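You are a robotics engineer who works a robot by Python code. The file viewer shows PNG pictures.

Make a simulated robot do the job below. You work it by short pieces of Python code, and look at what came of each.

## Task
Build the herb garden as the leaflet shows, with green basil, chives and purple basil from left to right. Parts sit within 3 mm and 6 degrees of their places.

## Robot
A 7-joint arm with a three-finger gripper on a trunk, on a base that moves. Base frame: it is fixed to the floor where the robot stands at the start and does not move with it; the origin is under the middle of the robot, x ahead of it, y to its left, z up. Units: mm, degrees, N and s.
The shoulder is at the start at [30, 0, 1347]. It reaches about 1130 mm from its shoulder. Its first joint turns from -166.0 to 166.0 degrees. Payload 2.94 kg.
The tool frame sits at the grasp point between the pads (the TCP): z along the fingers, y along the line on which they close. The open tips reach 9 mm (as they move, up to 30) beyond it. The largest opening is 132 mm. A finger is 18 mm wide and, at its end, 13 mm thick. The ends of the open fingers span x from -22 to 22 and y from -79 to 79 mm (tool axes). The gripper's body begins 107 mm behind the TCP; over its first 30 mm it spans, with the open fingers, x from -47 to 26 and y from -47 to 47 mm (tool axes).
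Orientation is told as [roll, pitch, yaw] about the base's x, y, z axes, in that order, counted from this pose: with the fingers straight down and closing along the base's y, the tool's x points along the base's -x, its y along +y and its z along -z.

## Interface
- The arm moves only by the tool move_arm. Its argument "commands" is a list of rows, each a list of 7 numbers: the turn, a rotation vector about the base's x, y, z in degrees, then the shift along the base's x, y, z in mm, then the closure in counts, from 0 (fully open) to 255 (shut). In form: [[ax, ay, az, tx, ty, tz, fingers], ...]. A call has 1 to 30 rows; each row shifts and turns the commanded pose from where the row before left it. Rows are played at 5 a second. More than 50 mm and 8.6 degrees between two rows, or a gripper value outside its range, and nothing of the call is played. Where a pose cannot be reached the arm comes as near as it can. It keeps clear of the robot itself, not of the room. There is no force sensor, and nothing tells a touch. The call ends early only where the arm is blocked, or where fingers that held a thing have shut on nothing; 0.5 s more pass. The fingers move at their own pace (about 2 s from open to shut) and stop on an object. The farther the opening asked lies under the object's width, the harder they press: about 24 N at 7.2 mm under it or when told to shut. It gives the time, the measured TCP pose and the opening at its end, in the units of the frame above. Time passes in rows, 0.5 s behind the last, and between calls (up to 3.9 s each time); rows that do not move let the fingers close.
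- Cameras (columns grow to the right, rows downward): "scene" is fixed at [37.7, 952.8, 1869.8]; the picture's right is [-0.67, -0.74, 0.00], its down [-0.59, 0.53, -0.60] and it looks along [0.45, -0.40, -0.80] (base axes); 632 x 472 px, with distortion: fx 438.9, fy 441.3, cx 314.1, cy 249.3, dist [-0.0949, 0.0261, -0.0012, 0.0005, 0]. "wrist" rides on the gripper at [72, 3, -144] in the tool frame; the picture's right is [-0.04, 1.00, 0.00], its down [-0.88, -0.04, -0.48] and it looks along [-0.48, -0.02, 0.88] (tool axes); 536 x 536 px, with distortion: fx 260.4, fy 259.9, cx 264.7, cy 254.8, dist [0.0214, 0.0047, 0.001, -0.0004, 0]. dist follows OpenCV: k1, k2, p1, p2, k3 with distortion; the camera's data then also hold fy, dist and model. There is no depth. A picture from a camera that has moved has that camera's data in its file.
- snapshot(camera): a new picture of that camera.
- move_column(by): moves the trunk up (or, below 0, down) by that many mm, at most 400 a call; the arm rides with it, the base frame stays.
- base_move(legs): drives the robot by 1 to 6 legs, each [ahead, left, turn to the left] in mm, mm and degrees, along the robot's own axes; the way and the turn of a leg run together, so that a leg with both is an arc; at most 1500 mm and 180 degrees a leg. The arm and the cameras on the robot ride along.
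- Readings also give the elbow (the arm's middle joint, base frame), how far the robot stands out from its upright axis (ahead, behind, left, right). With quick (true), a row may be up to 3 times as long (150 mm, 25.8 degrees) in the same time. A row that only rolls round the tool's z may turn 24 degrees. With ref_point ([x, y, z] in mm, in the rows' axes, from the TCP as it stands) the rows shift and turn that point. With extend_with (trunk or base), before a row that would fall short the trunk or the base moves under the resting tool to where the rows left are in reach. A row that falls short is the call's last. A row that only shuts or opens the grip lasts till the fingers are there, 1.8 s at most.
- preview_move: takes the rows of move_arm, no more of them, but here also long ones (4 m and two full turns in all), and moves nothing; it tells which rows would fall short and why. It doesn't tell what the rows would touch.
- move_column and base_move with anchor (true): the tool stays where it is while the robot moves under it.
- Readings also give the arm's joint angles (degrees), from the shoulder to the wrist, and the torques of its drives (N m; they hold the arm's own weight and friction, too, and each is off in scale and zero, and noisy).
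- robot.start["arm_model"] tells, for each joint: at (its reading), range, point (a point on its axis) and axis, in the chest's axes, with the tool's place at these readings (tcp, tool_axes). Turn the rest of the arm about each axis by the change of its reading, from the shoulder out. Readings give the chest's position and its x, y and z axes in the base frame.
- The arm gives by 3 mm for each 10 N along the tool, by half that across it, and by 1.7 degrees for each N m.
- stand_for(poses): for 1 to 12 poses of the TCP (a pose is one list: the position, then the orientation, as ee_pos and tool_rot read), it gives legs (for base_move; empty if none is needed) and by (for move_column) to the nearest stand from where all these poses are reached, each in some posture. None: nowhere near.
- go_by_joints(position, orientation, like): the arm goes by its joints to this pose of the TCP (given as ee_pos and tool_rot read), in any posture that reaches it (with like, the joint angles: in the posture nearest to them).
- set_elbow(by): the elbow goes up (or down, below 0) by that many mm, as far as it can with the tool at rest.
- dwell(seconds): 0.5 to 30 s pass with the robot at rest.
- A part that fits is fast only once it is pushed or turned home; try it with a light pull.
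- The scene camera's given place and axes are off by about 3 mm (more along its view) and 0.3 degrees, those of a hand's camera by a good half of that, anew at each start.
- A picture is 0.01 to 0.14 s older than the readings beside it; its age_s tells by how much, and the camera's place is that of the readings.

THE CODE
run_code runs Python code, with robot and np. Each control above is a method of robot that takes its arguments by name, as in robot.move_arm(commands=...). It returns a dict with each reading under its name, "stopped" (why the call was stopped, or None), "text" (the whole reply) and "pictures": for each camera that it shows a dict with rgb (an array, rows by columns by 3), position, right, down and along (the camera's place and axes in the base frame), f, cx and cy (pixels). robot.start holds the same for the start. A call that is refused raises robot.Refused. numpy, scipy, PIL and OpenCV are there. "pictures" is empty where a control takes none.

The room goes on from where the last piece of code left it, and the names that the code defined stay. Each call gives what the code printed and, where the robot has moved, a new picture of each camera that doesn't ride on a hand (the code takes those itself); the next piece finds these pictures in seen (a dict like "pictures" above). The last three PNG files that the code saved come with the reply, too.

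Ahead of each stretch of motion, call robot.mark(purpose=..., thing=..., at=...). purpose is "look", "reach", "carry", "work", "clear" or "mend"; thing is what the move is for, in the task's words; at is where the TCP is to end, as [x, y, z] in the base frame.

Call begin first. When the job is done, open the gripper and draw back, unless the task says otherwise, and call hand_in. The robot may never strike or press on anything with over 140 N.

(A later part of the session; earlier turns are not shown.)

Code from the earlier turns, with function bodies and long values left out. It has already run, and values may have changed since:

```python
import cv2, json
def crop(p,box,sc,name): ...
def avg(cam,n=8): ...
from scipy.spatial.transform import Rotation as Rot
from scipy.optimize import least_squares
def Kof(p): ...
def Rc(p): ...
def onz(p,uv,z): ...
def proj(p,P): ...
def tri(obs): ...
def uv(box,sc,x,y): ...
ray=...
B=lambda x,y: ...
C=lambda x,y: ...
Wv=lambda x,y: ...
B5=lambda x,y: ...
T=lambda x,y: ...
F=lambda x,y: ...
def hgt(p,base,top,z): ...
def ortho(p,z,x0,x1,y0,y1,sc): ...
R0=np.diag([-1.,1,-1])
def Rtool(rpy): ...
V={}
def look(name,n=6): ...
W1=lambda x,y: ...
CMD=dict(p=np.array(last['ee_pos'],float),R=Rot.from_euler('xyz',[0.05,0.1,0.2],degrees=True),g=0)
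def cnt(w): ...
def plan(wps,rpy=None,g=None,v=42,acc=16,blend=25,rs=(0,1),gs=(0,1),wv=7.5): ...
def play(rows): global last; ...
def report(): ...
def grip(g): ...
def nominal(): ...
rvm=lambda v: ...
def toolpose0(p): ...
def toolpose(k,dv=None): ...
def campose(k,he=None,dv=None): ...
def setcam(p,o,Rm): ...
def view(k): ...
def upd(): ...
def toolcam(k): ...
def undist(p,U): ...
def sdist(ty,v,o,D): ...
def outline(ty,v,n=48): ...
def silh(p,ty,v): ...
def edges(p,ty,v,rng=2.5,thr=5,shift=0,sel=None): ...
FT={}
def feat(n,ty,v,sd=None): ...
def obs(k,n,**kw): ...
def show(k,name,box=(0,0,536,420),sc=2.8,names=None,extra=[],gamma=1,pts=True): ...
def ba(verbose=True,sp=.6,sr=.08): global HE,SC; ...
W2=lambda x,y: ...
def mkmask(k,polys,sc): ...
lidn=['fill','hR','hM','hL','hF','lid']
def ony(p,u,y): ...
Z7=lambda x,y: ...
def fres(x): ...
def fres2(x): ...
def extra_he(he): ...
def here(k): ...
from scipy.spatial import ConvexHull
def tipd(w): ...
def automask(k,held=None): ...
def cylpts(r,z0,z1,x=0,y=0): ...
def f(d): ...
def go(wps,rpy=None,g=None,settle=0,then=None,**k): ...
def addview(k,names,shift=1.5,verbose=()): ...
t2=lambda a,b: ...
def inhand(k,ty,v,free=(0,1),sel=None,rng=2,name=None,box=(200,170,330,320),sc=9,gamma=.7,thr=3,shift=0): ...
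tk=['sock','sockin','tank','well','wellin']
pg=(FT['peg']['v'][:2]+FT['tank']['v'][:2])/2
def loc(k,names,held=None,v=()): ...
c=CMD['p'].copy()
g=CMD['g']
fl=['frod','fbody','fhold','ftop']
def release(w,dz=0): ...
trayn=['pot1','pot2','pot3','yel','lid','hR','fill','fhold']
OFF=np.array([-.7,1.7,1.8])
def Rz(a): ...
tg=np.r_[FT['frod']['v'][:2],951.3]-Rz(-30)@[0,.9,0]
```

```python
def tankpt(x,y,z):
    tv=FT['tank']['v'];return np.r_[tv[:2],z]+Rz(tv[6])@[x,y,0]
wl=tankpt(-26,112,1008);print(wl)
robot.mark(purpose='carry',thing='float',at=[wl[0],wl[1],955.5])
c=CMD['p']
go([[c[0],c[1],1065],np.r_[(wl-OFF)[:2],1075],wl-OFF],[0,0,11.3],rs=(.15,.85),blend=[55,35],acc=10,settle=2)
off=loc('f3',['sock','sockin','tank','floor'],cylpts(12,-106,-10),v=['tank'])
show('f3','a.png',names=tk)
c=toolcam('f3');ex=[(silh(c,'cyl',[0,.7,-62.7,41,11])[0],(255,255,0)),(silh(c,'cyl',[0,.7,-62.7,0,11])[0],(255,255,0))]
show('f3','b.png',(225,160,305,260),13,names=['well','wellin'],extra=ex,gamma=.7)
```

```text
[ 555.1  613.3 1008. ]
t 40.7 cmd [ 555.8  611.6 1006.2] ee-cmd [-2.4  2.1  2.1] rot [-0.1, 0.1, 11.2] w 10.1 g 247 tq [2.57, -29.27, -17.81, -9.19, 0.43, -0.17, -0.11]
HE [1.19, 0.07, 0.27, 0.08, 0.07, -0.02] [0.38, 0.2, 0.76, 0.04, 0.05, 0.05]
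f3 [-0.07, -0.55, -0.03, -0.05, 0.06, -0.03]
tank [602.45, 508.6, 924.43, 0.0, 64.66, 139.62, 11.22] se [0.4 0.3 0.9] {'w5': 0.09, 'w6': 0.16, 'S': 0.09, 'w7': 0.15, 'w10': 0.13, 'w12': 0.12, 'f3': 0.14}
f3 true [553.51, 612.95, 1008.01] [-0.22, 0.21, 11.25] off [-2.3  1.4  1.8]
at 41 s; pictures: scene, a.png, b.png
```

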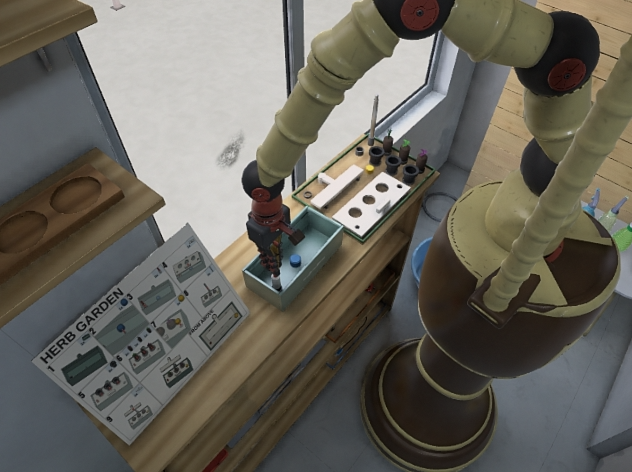

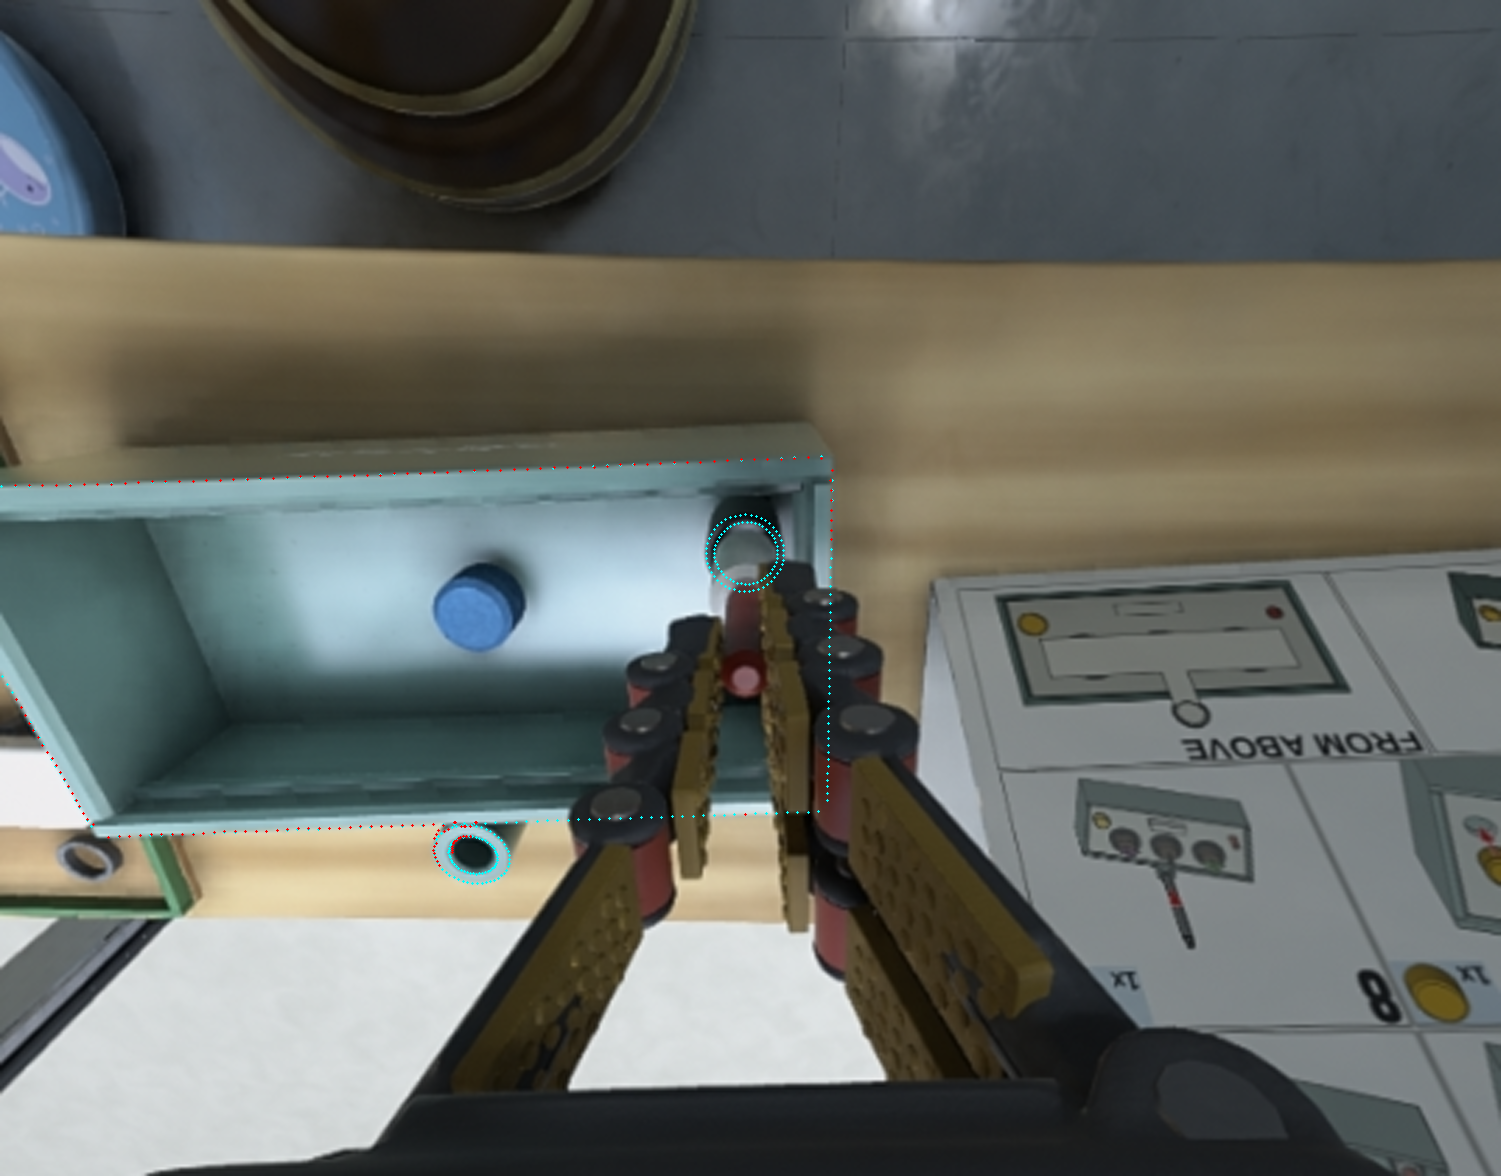

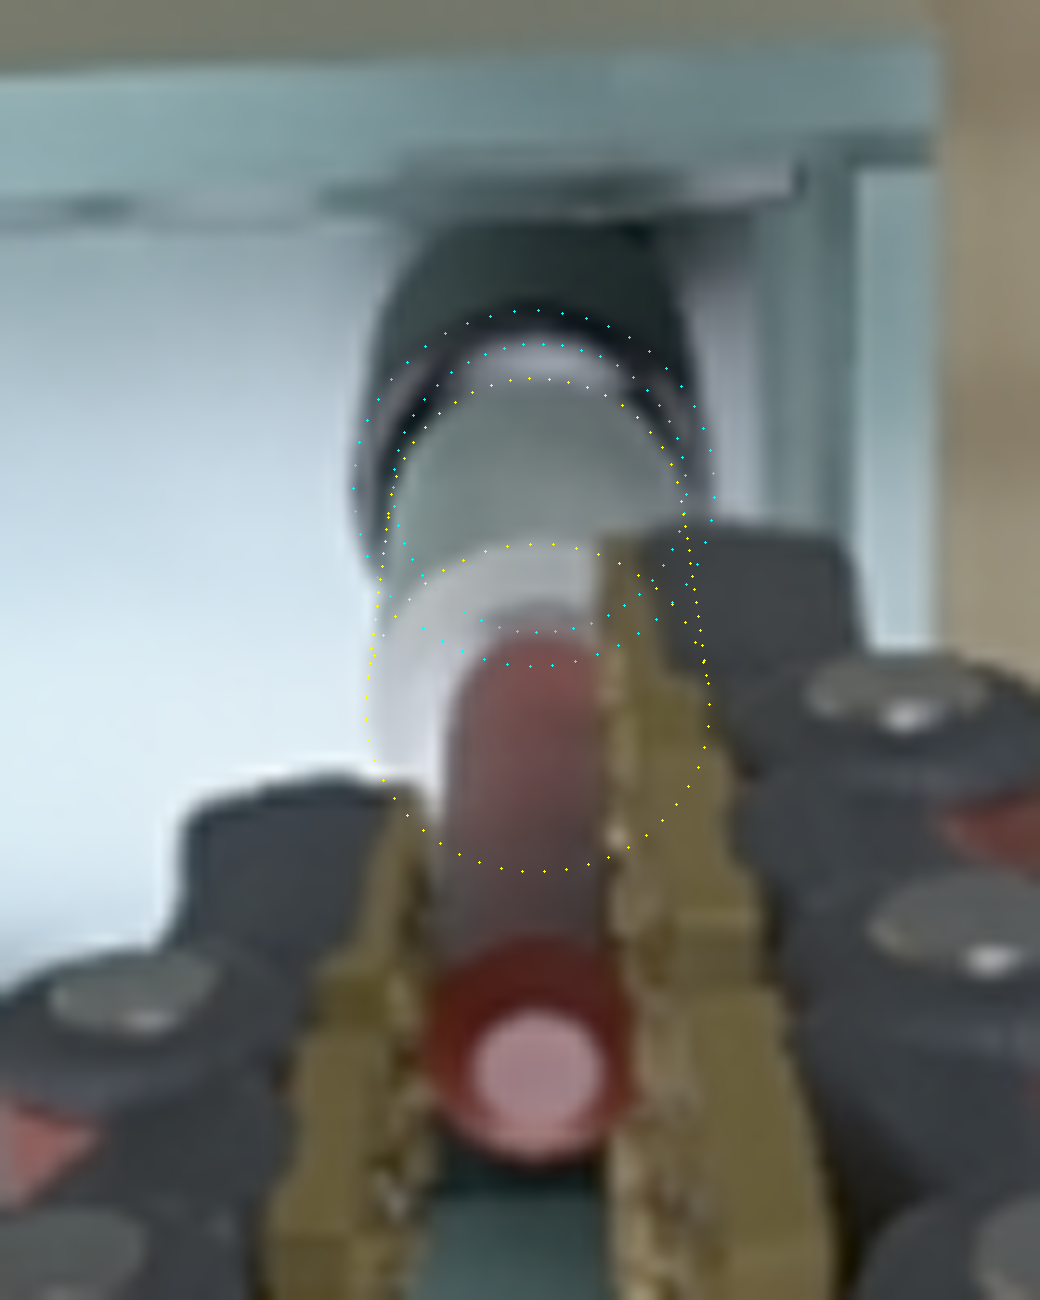

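```python
def heldpt(k,v):
    t,Rm=toolpose(k);return t+Rm@R0@np.array(v,float)
e=tankpt(-26,112,0)[:2]-heldpt('f3',[0,.7,-105])[:2];print(e)
go([CMD['p']+[*(e*.9),-11]],v=6,acc=6,settle=1)
off=loc('f4',['sock','sockin','tank','floor'],cylpts(12,-106,-10))
e=tankpt(-26,112,0)[:2]-heldpt('f4',[0,.7,-105])[:2];print(e)
if np.linalg.norm(e)<1:
    go([CMD['p']+[*(e*.7),-3],np.r_[CMD['p'][:2]+e*.7,955.0-off[2]]],v=7,acc=3,blend=1,settle=1)
    off=loc('f5',['sock','sockin','tank','floor'],cylpts(12,-106,-10))
    show('f5','a.png',names=tk);show('f5','b.png',(225,160,305,260),13,names=['well','wellin'],extra=ex,gamma=.7)
```

```text
[2.1 0.2]
t 42.0 cmd [557.6 611.8 995.2] ee-cmd [-1.9  1.8  1.5] rot [-0.1, 0.1, 11.2] w 10.1 g 247 tq [2.02, -29.06, -17.7, -9.54, 0.47, 0.04, -0.13]
HE [1.25, 0.1, 0.2, 0.09, 0.07, -0.02] [0.38, 0.19, 0.75, 0.04, 0.05, 0.05]
f4 [0.46, -0.31, 0.92, -0.01, 0.01, -0.04]
f4 true [556.32, 612.87, 997.23] [-0.21, 0.18, 11.24] off [-1.3  1.1  2. ]
[-0.9  0.3]
t 44.0 cmd [557. 612. 953.] ee-cmd [-1.1  1.1  3.2] rot [0.1, 0.0, 11.3] w 10.1 g 247 tq [1.67, -29.87, -17.36, -8.56, 0.48, -0.05, -0.24]
HE [1.21, 0.13, 0.2, 0.1, 0.08, -0.02] [0.38, 0.19, 0.75, 0.03, 0.05, 0.04]
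f5 [0.18, -0.1, 0.07, -0.01, -0.01, -0.03]
f5 true [555.97, 612.82, 956.22] [0.02, -0.09, 11.3] off [-1.   0.8  3.3]
at 44 s; pictures: scene, a.png, b.png
```

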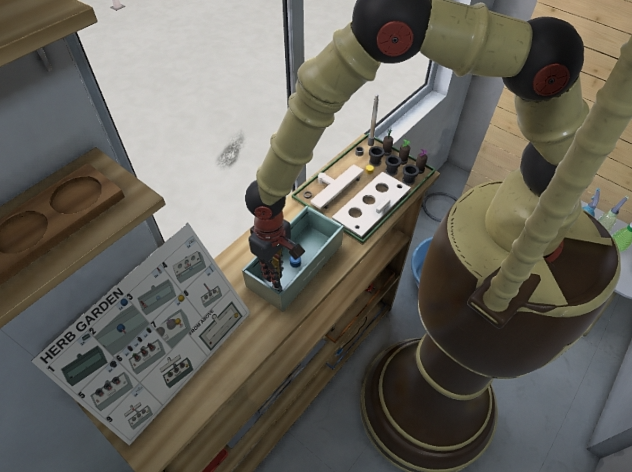

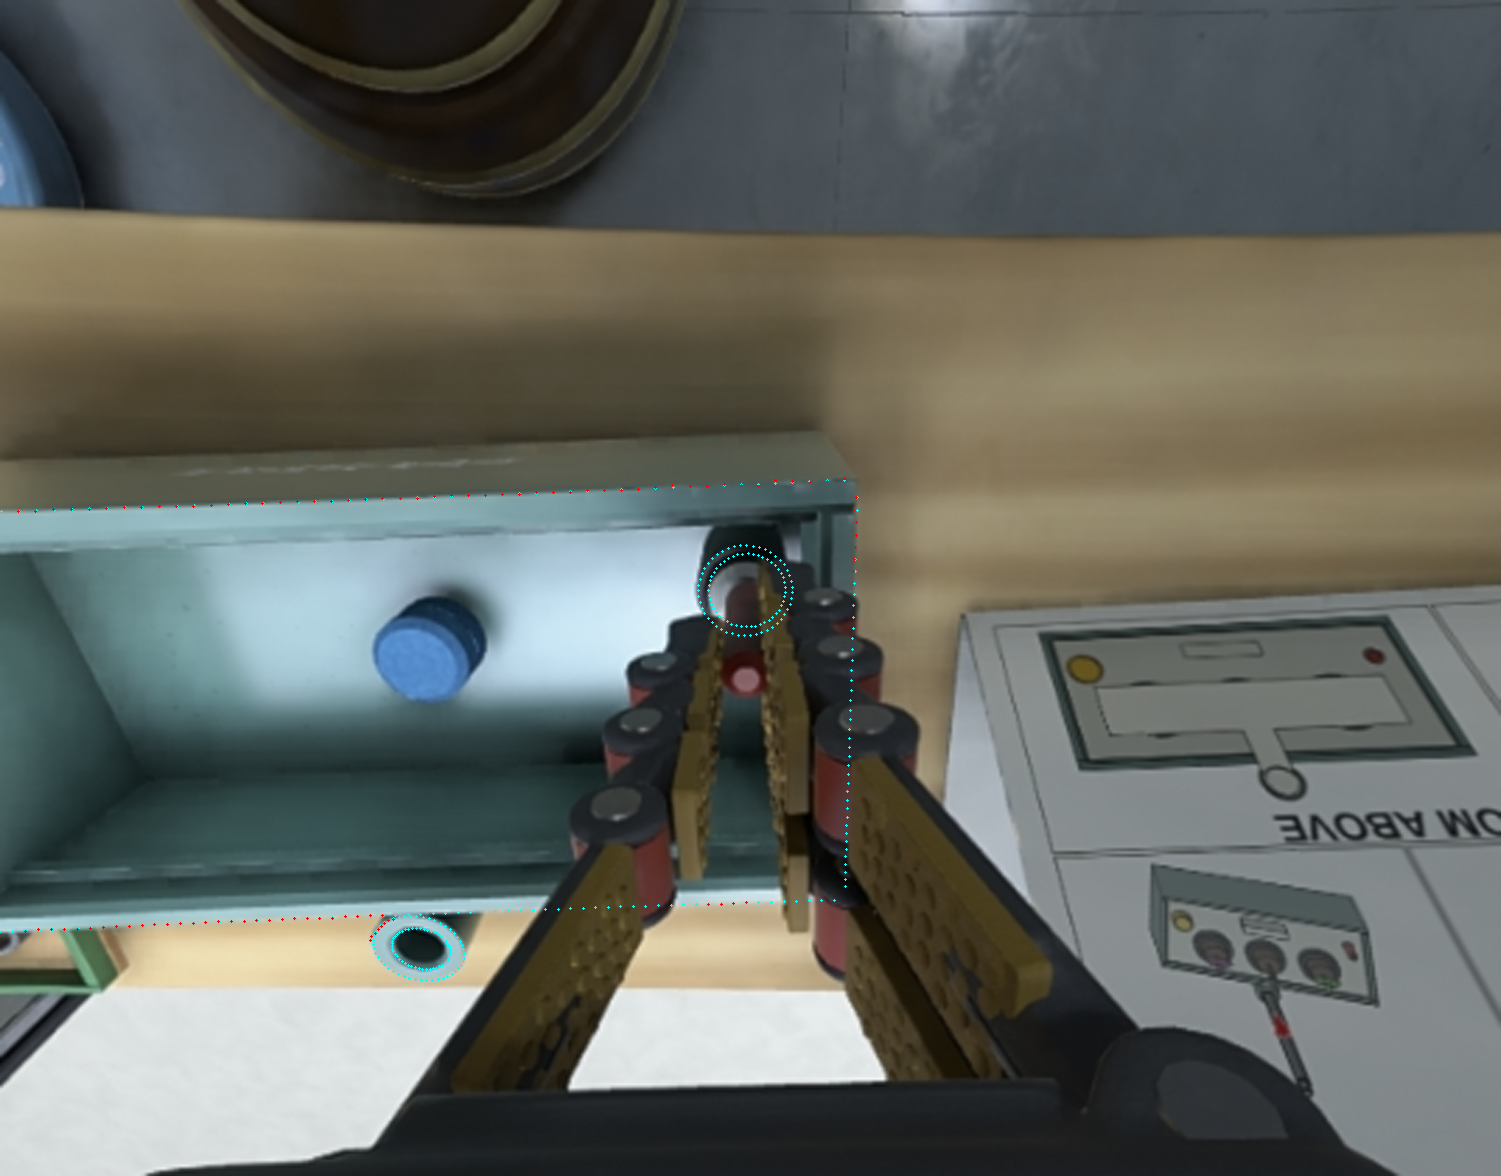

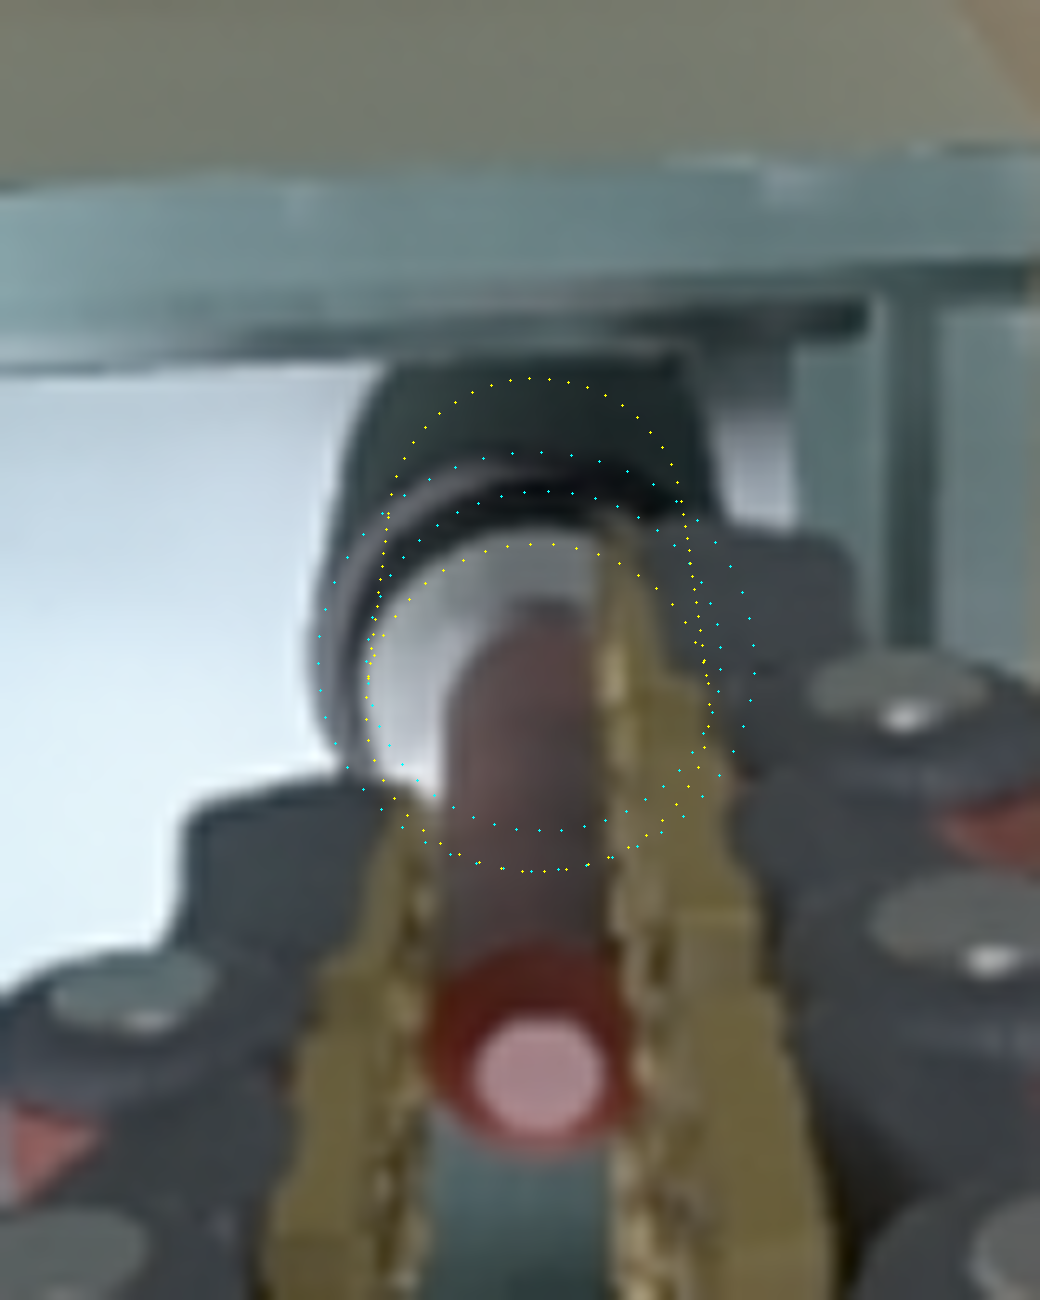

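```python
def lidloc(P):
    v=FT['lid']['v'];return Rz(-v[6])@(np.array(P)-v[:3])
def tankloc(P):
    v=FT['tank']['v'];return Rz(-v[6])@(np.array(P)-[v[0],v[1],0])
print(FT['lid']['v'].round(2).tolist())
for n in lidn[:-1]:print(n,lidloc(FT[n]['v'][:3]),FT[n]['v'][4])
v=FT['lid']['v'];hc=v[:3]+Rz(v[6])@[-39,0,20]
feat('handle','box',[*hc,0,7,30,v[6]])
show('w1','a.png',(360,100,450,160),12,names=['handle'],gamma=3);show('w5','b.png',(0,160,70,230),12,names=['handle'],gamma=2);show('S','c.png',(368,192,400,222),28,names=['handle'],gamma=2)
```

```text
[607.94, 186.09, 865.3, 0.13, 56.22, 131.15, 6.77]
fill [ -25.8 -112.1   -0.3] 9.419311110964655
hR [ 14.1 -70.1  -0.2] 21.15337727270601
hM [14.   0.  -0.1] 21.097328686454706
hL [14.1 70.  -0.1] 21.070227350917644
hF [-26.  111.9  -0. ] 7.172178930662882
at 44 s; pictures: a.png, b.png, c.png
```

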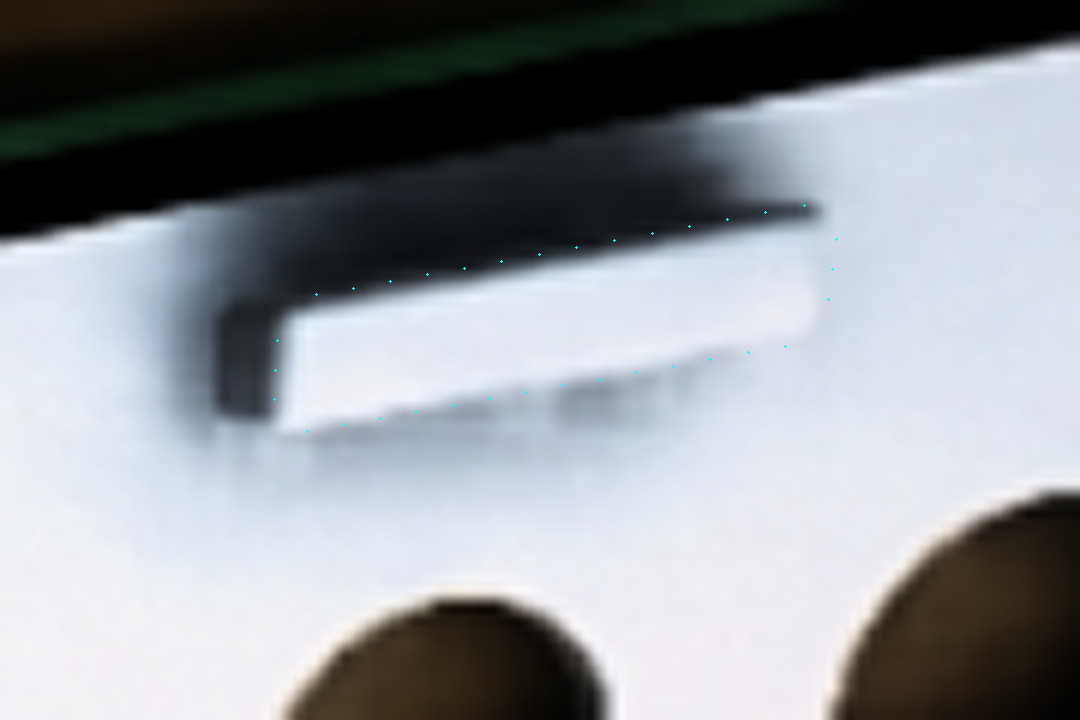

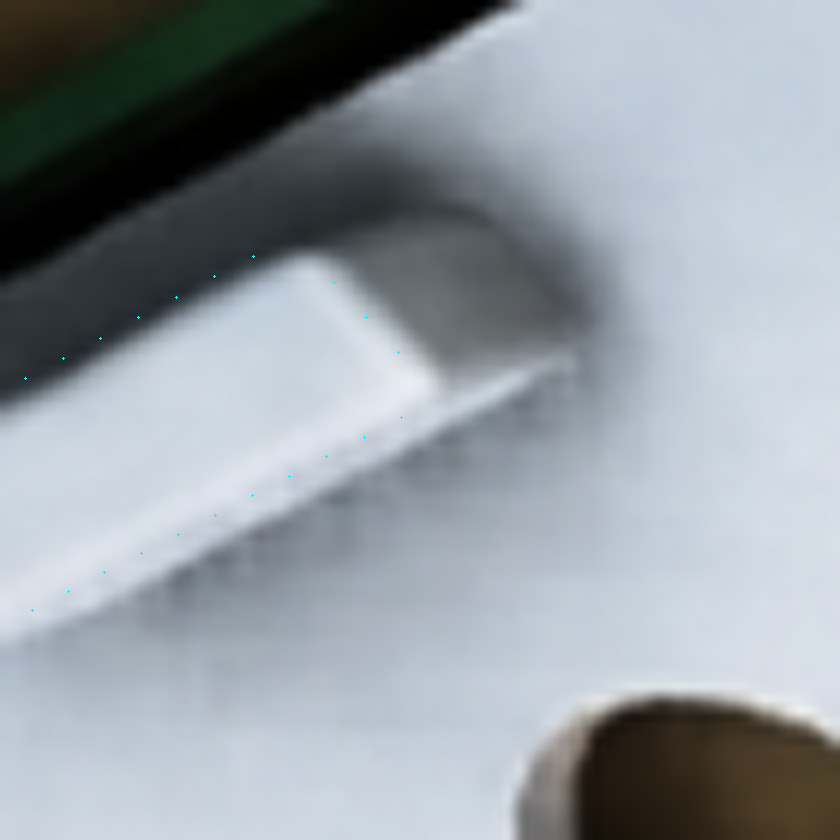

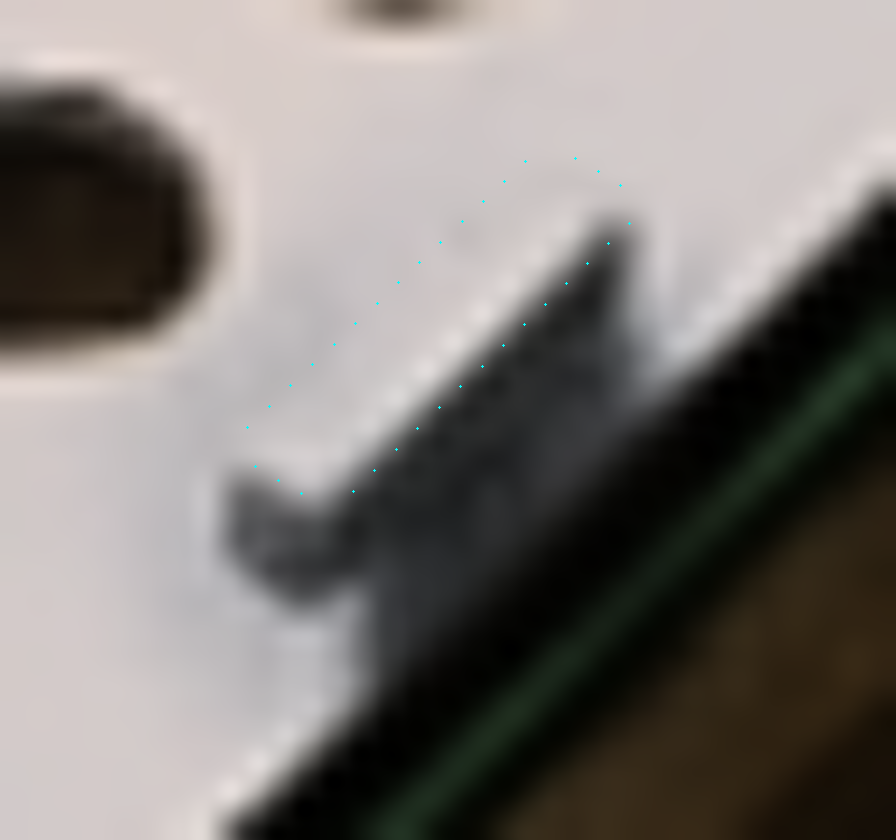

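```python
def ontank(p,u,axis,val):
    o,d=ray(p,u);o2=tankloc(o);d2=tankloc(o+d)-o2;return o2+d2*(val-o2[axis])/d2[axis]
for k,u in [('w7',(300,938)),('w7',(1250,907)),('w10',(250,981)),('w10',(1300,951)),('w6',(350,815))]:print(k,ontank(V[k],W2(*u),0,57))
for k,u in [('w7',(300,921)),('w7',(1250,892))]:print(k,ontank(V[k],W2(*u),2,912))
print('lid edge',hgt(V['w4'],W2(243,496),W2(262,487),865.3))
robot.mark(purpose='clear',thing='float',at=[556,613,1000])
release(24,1)
v=FT['lid']['v'];hc=v[:3]+Rz(v[6])@[-38,0,0]
robot.mark(purpose='reach',thing='lid',at=[hc[0],hc[1],935])
c=CMD['p'];OFF=np.array([-1.1,1.5,1.9])
go([[c[0],c[1],1020],np.r_[(hc-OFF)[:2],1015],np.r_[(hc-OFF)[:2],935]],[0,0,v[6]+90],g=cnt(28),rs=(.1,.9),gs=(.2,.25),blend=[35,50],settle=2)
off=loc('l1',lidn+['tank'],v=['lid','tank'])
feat('handle','box',[*hc[:2],883.3,0,6,30,v[6]])
show('l1','a.png',names=lidn+['handle','tank'],gamma=1.5);crop(V['l1']['scene'],(235,200,350,315),8,'b.png')
```

```text
w7 [  57.  -112.6  911. ]
w7 [ 57.  118.  910.5]
w10 [  57.  -116.7  910.1]
w10 [ 57.  121.4 910.7]
w6 [  57.  -113.9  910.4]
w7 [  50.5 -109.9  912. ]
w7 [ 50.8 115.4 912. ]
lid edge (array([679.5,  63.2, 865.3]), array([679.2,  63.5, 858. ]))
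t 45.3 cmd [557. 612. 954.] ee-cmd [-1.5  2.2  1.9] rot [0.0, 0.1, 11.3] w 24.4 g 209 tq [2.9, -30.5, -17.2, -8.33, 0.53, -0.06, -0.35]
t 49.3 cmd [571.3 180.1 935. ] ee-cmd [-1.1  1.   3.2] rot [0.2, -0.1, 96.7] w 28.5 g 201 tq [1.56, -24.36, -14.28, -5.2, 0.24, -0.12, -0.21]
HE [0.98, 0.21, 0.48, 0.1, 0.07, -0.03] [0.31, 0.18, 0.71, 0.03, 0.04, 0.04]
l1 [-1.16, -0.16, 0.68, -0.01, 0.03, -0.01]
lid [608.31, 186.08, 864.85, 0.11, 56.23, 131.14, 6.78] se [0.3 0.2 0.8] {'w1': 0.13, 'w2': 0.06, 'w0': 0.19, 'w3': 0.09, 'w4': 0.07, 'S': 0.17, 'w5': 0.06, 'f1': 0.04, 'f2': 0.1, 'l1': 0.1}
tank [602.65, 508.68, 923.96, 0.0, 64.69, 139.66, 11.24] se [0.4 0.2 0.8] {'w5': 0.09, 'w6': 0.17, 'S': 0.09, 'w7': 0.15, 'w10': 0.11, 'w12': 0.12, 'f3': 0.13, 'f4': 0.11, 'f5': 0.13}
l1 true [568.77, 181.48, 938.84] [0.15, -0.01, 96.71] off [-2.5  1.4  3.8]
at 49 s; pictures: scene, a.png, b.png
```

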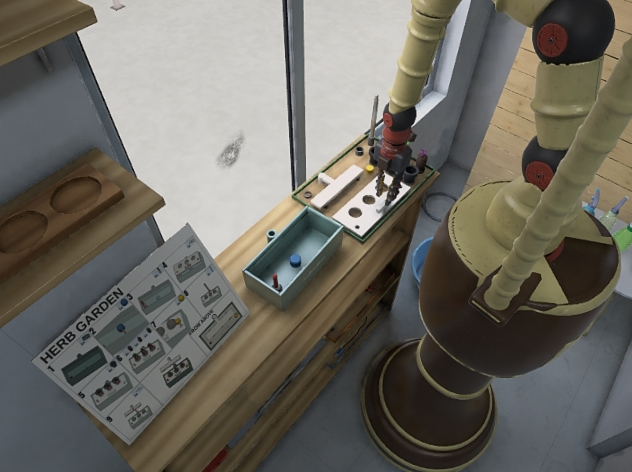

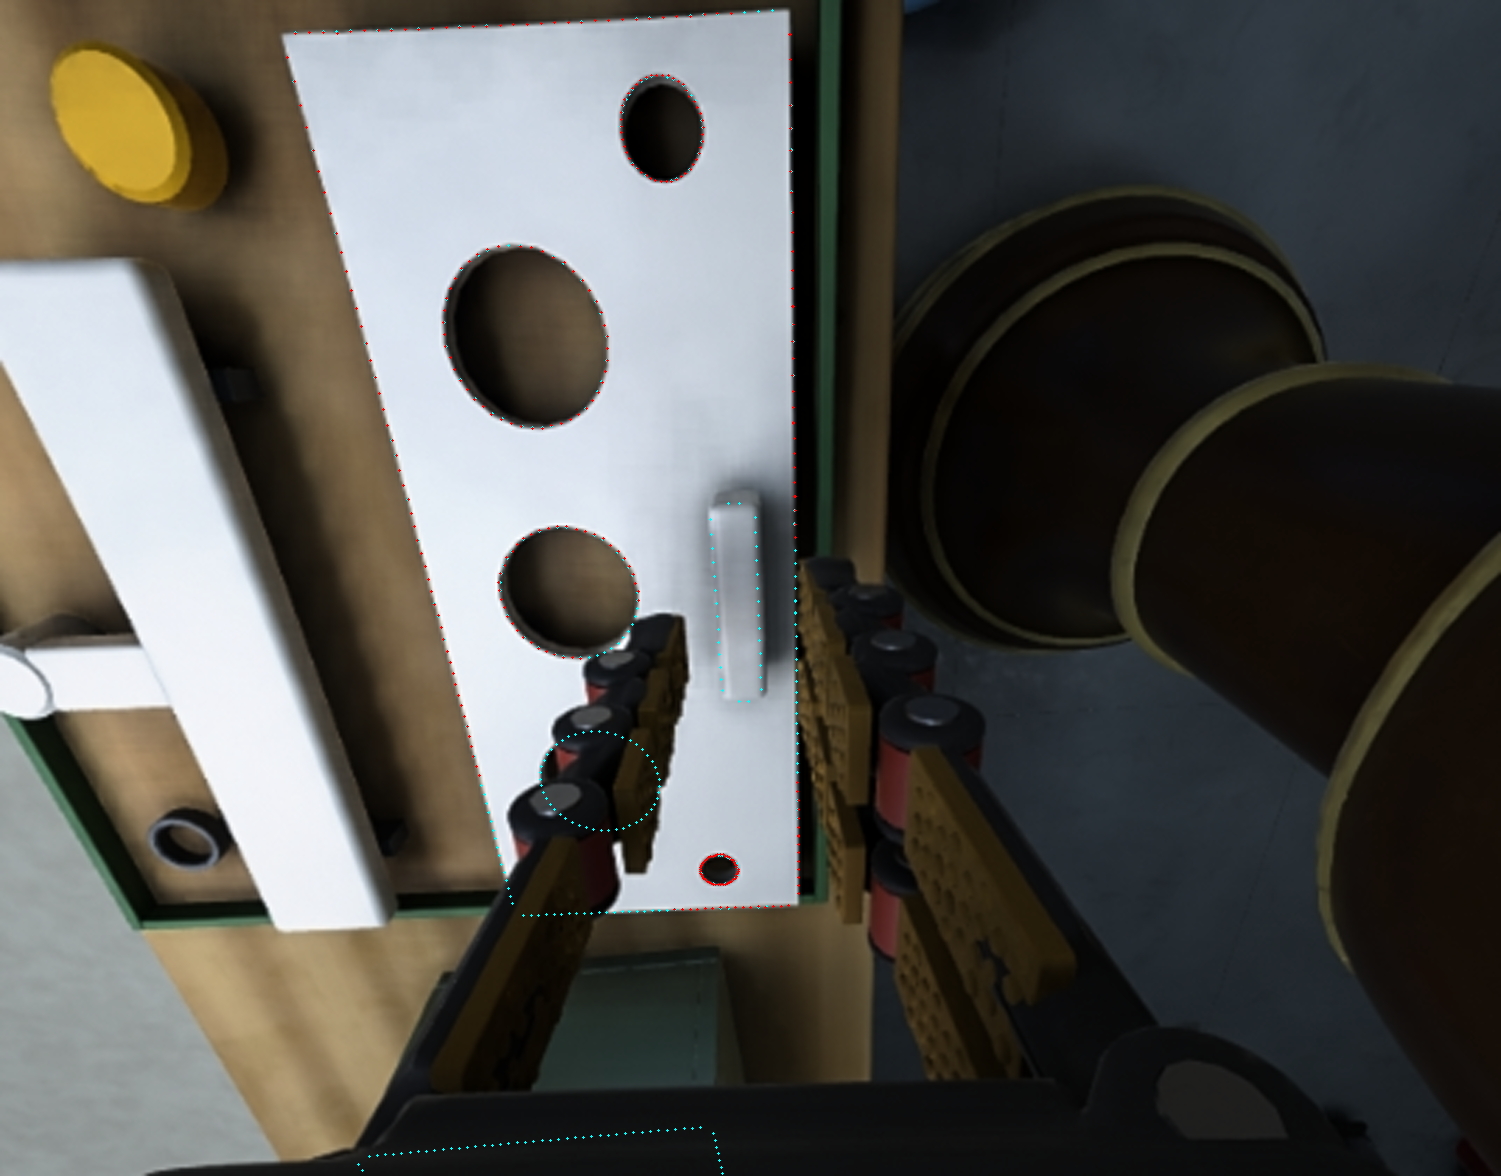

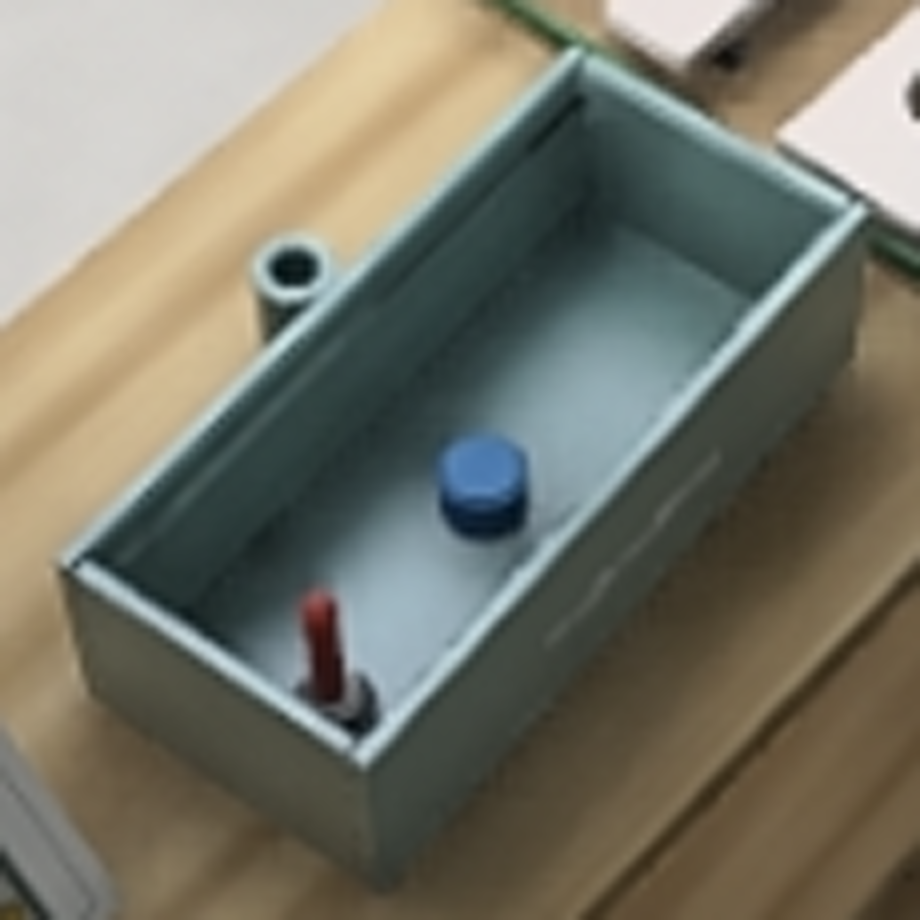

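```python
v=FT['lid']['v'];hc=v[:3]+Rz(v[6])@[-38,0,0];tg=np.r_[hc[:2],v[2]+7+27.9]
robot.mark(purpose='reach',thing='lid',at=tg.tolist())
go([tg-[-2,1.4,3]],v=14,acc=8,settle=1,then=255)
off=loc('l2',lidn,v=['lid']);print(tg)
show('l2','a.png',names=lidn+['handle','tank'],gamma=1.2)
LM={'lid':('box',[0,0,0,0,56.23,131.14,0]),'fill':('hole',[-26,-112,0,0,9.42]),'hR':('hole',[14,-70,0,0,21.1]),'hM':('hole',[14,0,0,0,21.1]),'hL':('hole',[14,70,0,0,21.1]),'hF':('hole',[-26,112,0,0,7.15])}
def bodycam(c,x):
    Rb=Rot.from_euler('xyz',x[3:],degrees=True).as_matrix();return setcam(dict(c),Rb.T@(c['position']-x[:3]),Rb.T@Rc(c))
def fitbody(c,model,x,rngs=(3,1.5,1.2),free=range(6),name=None,box=(0,0,536,420),sc=2.8,gamma=1,thr=4,sel={},shift=0,sd=None):
    x=np.array(x,float);fr=list(free);x00=x.copy()
    for it,rg in enumerate(rngs):
        b=bodycam(c,x);E=[(ty,np.array(v,float),*edges(b,ty,v,rng=rg,thr=thr,sel=sel.get(n),shift=shift if it==0 else 0)) for n,(ty,v) in model.items()];E=[(ty,v,undist(c,U),gn,U) for ty,v,U,gn in E if len(U)]
        def f(y):
            z=x.copy();z[fr]=y;b=bodycam(c,z);Rm=Rc(b);r=np.concatenate([sdist(ty,v,b['position'],D@Rm.T)/gn for ty,v,D,gn,U in E])
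            return r if sd is None else np.r_[r,.3*(z-x00)/sd]
        r=least_squares(f,x[fr],loss='cauchy',f_scale=.3 if it else .8);x[fr]=r.x
    print('body',x.round(2).tolist(),len(r.fun),np.median(np.abs(r.fun)).round(2))
    if name:
        b=bodycam(c,x);show(b,name,box,sc,names=[],extra=[(silh(b,ty,v)[0],(0,255,255)) for ty,v in model.values()]+[(e[4],(255,0,0)) for e in E],gamma=gamma)
    return x
xl=fitbody(toolcam('l2'),LM,[0,-38,-35,0,0,-90])
```

```text
t 51.5 cmd [572.6 180.2 896.8] ee-cmd [-2.1  0.5  3.5] rot [0.1, 0.1, 96.7] w 13.9 g 255 tq [2.36, -25.25, -13.8, -4.28, 0.16, -0.18, -0.15]
HE [0.94, 0.23, 0.55, 0.09, 0.06, -0.04] [0.27, 0.18, 0.7, 0.03, 0.04, 0.04]
l2 [-0.63, -0.22, -0.13, 0.01, 0.03, 0.13]
lid [608.43, 186.11, 864.77, 0.09, 56.23, 131.14, 6.76] se [0.2 0.2 0.7] {'w1': 0.14, 'w2': 0.06, 'w0': 0.2, 'w3': 0.1, 'w4': 0.07, 'S': 0.17, 'w5': 0.06, 'f1': 0.04, 'f2': 0.1, 'l1': 0.1, 'l2': 0.1}
l2 true [569.63, 181.11, 900.05] [0.14, 0.09, 96.86] off [-2.9  0.9  3.3]
[570.6 181.6 899.8]
body [0.29, -39.26, -35.04, -0.03, 0.08, -90.13] 271 0.19
at 52 s; pictures: scene, a.png
```

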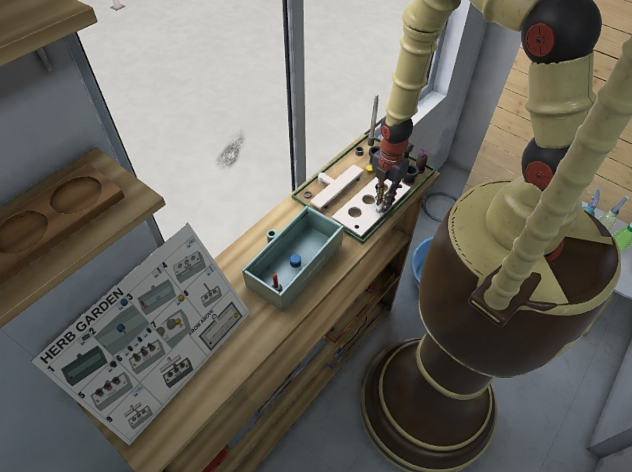

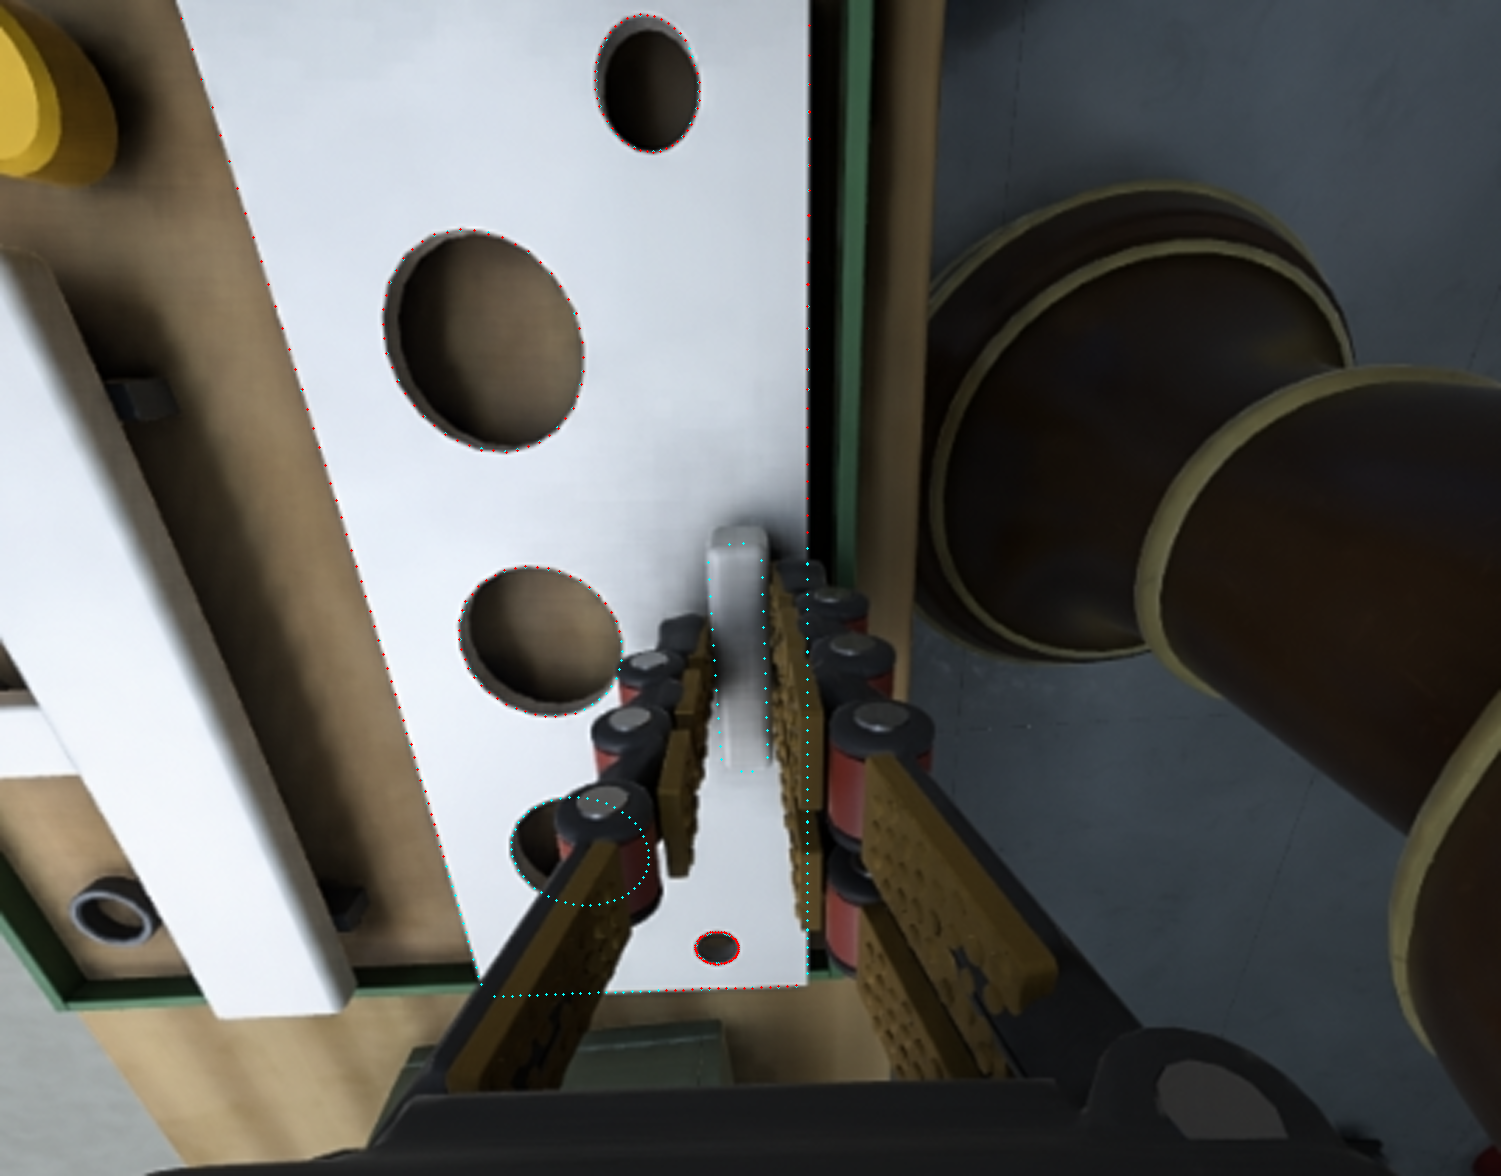

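```python
hp=tankpt(-39.2,0,953)
robot.mark(purpose='carry',thing='lid',at=hp.tolist())
c=CMD['p'];m=tankpt(-39.2,-110,1020)
go([[c[0],c[1],1020],m-[-2,1.4,2]],[0,0,FT['tank']['v'][6]+90.1],rs=(.3,1),blend=35,acc=8,v=32,settle=2)
p=look('l3');upd();automask('l3')
xl=fitbody(toolcam('l3'),LM,xl,rngs=(6,4,2,1.2),name='a.png')
```

```text
t 54.8 cmd [ 587.8  391.8 1018. ] ee-cmd [-2.   0.8  2.7] rot [-0.1, 0.1, 101.3] w 13.9 g 255 tq [2.04, -25.19, -15.99, -7.75, 0.39, 0.04, -0.12]
body [0.25, -39.38, -35.05, 0.03, 0.18, -90.07] 261 0.19
at 55 s; pictures: scene, a.png
```

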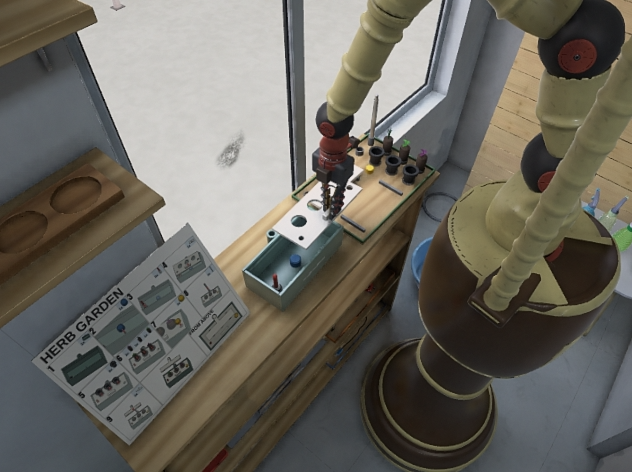

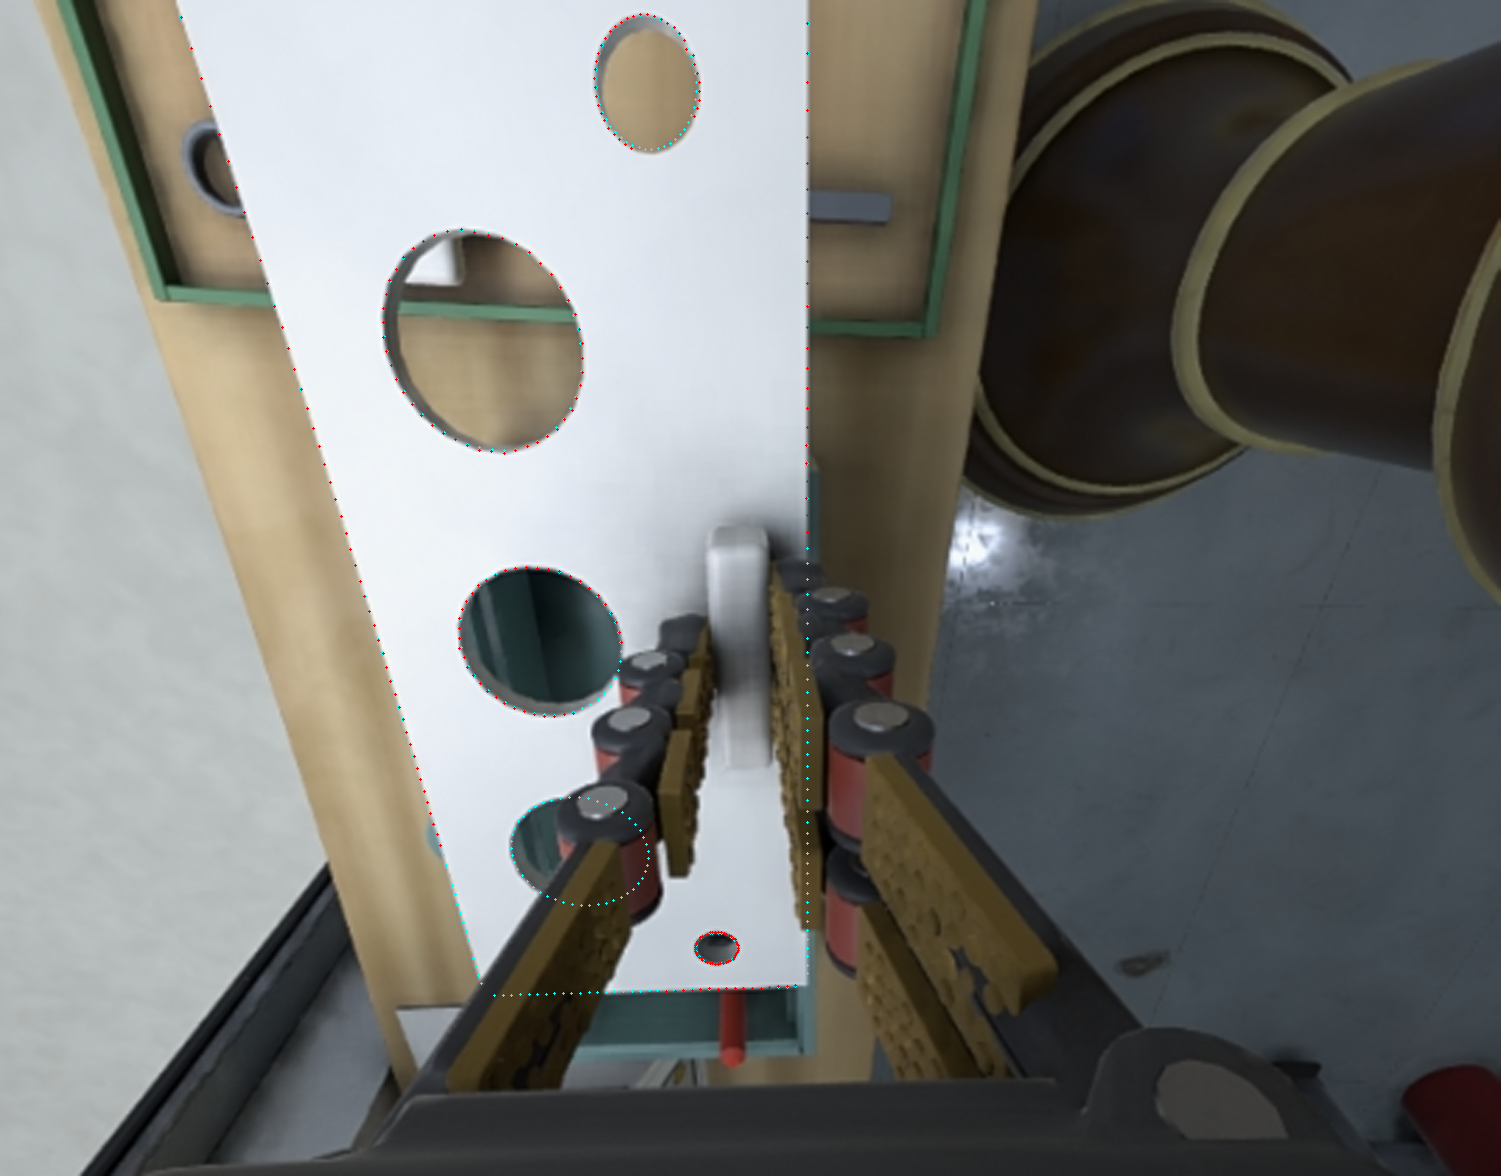

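```python
a=tri([(V['w1'],W1(1267,203)),(V['w5'],W2(331,286))])[0];b=tri([(V['w1'],W1(528,343)),(V['w2'],W2(238,407))])[0];c_=tri([(V['w2'],W2(1455,344)),(V['w5'],W2(703,881))])[0];print(a,b,c_)
yw=np.degrees(np.arctan2(b[0]-a[0],a[1]-b[1]));ce=(b+c_)/2
feat('tray','box',[*ce,0,np.linalg.norm(c_-a)/2,np.linalg.norm(b-a)/2,yw])
for it in range(3):
    for k in('w1','w2','w5','l1','f1'):obs(k,'tray',rng=2 if it==0 else 1.2)
    ba(False if it<2 else ['tray'])
def lidmask(k):
    Rb=Rot.from_euler('xyz',xl[3:],degrees=True).as_matrix()
    automask(k);c=toolcam(k);P=[xl[:3]+Rb@[x,y,0] for x in(-56,56) for y in(-131,131)];U=proj(c,P);m=np.zeros((536,536),np.uint8)
    cv2.fillConvexPoly(m,np.int32(U[ConvexHull(U).vertices].round()),1);V[k]['mask'][366:384,215:292]=False;V[k]['mask']|=cv2.dilate(m,np.ones((5,5),np.uint8))>0
lidmask('l3');addview('l3',['tray','tank'],verbose=['tray','tank']);print(here('l3'),here('l3')[0]-CMD['p'])
rodv=np.r_[tankpt(-26,112,944.3),44,5.8];FT['rod2']=dict(ty='cyl',v=rodv)
show('l3','a.png',(230,325,310,395),14,names=['rod2','tank'])
show(V['l3']['scene'],'b.png',(262,268,292,298),30,names=['rod2','well']);show('l3','c.png',names=['tray','tank'])
```

```text
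[524.5 316.1 854.5] [573.6 -88.2 858.3] [806.3 349.4 854.8]
HE [1.0, 0.21, 0.54, 0.09, 0.05, -0.04] [0.26, 0.17, 0.7, 0.03, 0.04, 0.04]
tray [689.77, 129.39, 855.63, -0.0, 142.1, 204.78, 6.71] se [0.3 0.2 0.7] {'w1': 0.29, 'w2': 0.19, 'w5': 0.1, 'l1': 0.1, 'f1': 0.19}
HE [0.9, 0.2, 0.67, 0.09, 0.05, -0.02] [0.24, 0.17, 0.69, 0.03, 0.03, 0.04]
l3 [-0.26, 0.51, 0.04, 0.01, 0.04, -0.11]
tank [602.86, 508.67, 923.8, 0.0, 64.73, 139.72, 11.22] se [0.3 0.2 0.8] {'w5': 0.07, 'w6': 0.16, 'S': 0.07, 'w7': 0.14, 'w10': 0.11, 'w12': 0.12, 'f3': 0.12, 'f4': 0.11, 'f5': 0.13, 'l3': 0.11}
tray [689.89, 129.32, 855.45, -0.0, 142.09, 204.76, 6.73] se [0.2 0.2 0.7] {'w1': 0.24, 'w2': 0.16, 'w5': 0.1, 'l1': 0.14, 'f1': 0.16, 'l3': 0.19}
(array([ 585.4,  393.3, 1020.3]), array([ -0. ,   0.1, 101.3])) [-2.3  1.5  2.3]
at 55 s; pictures: a.png, b.png, c.png
```

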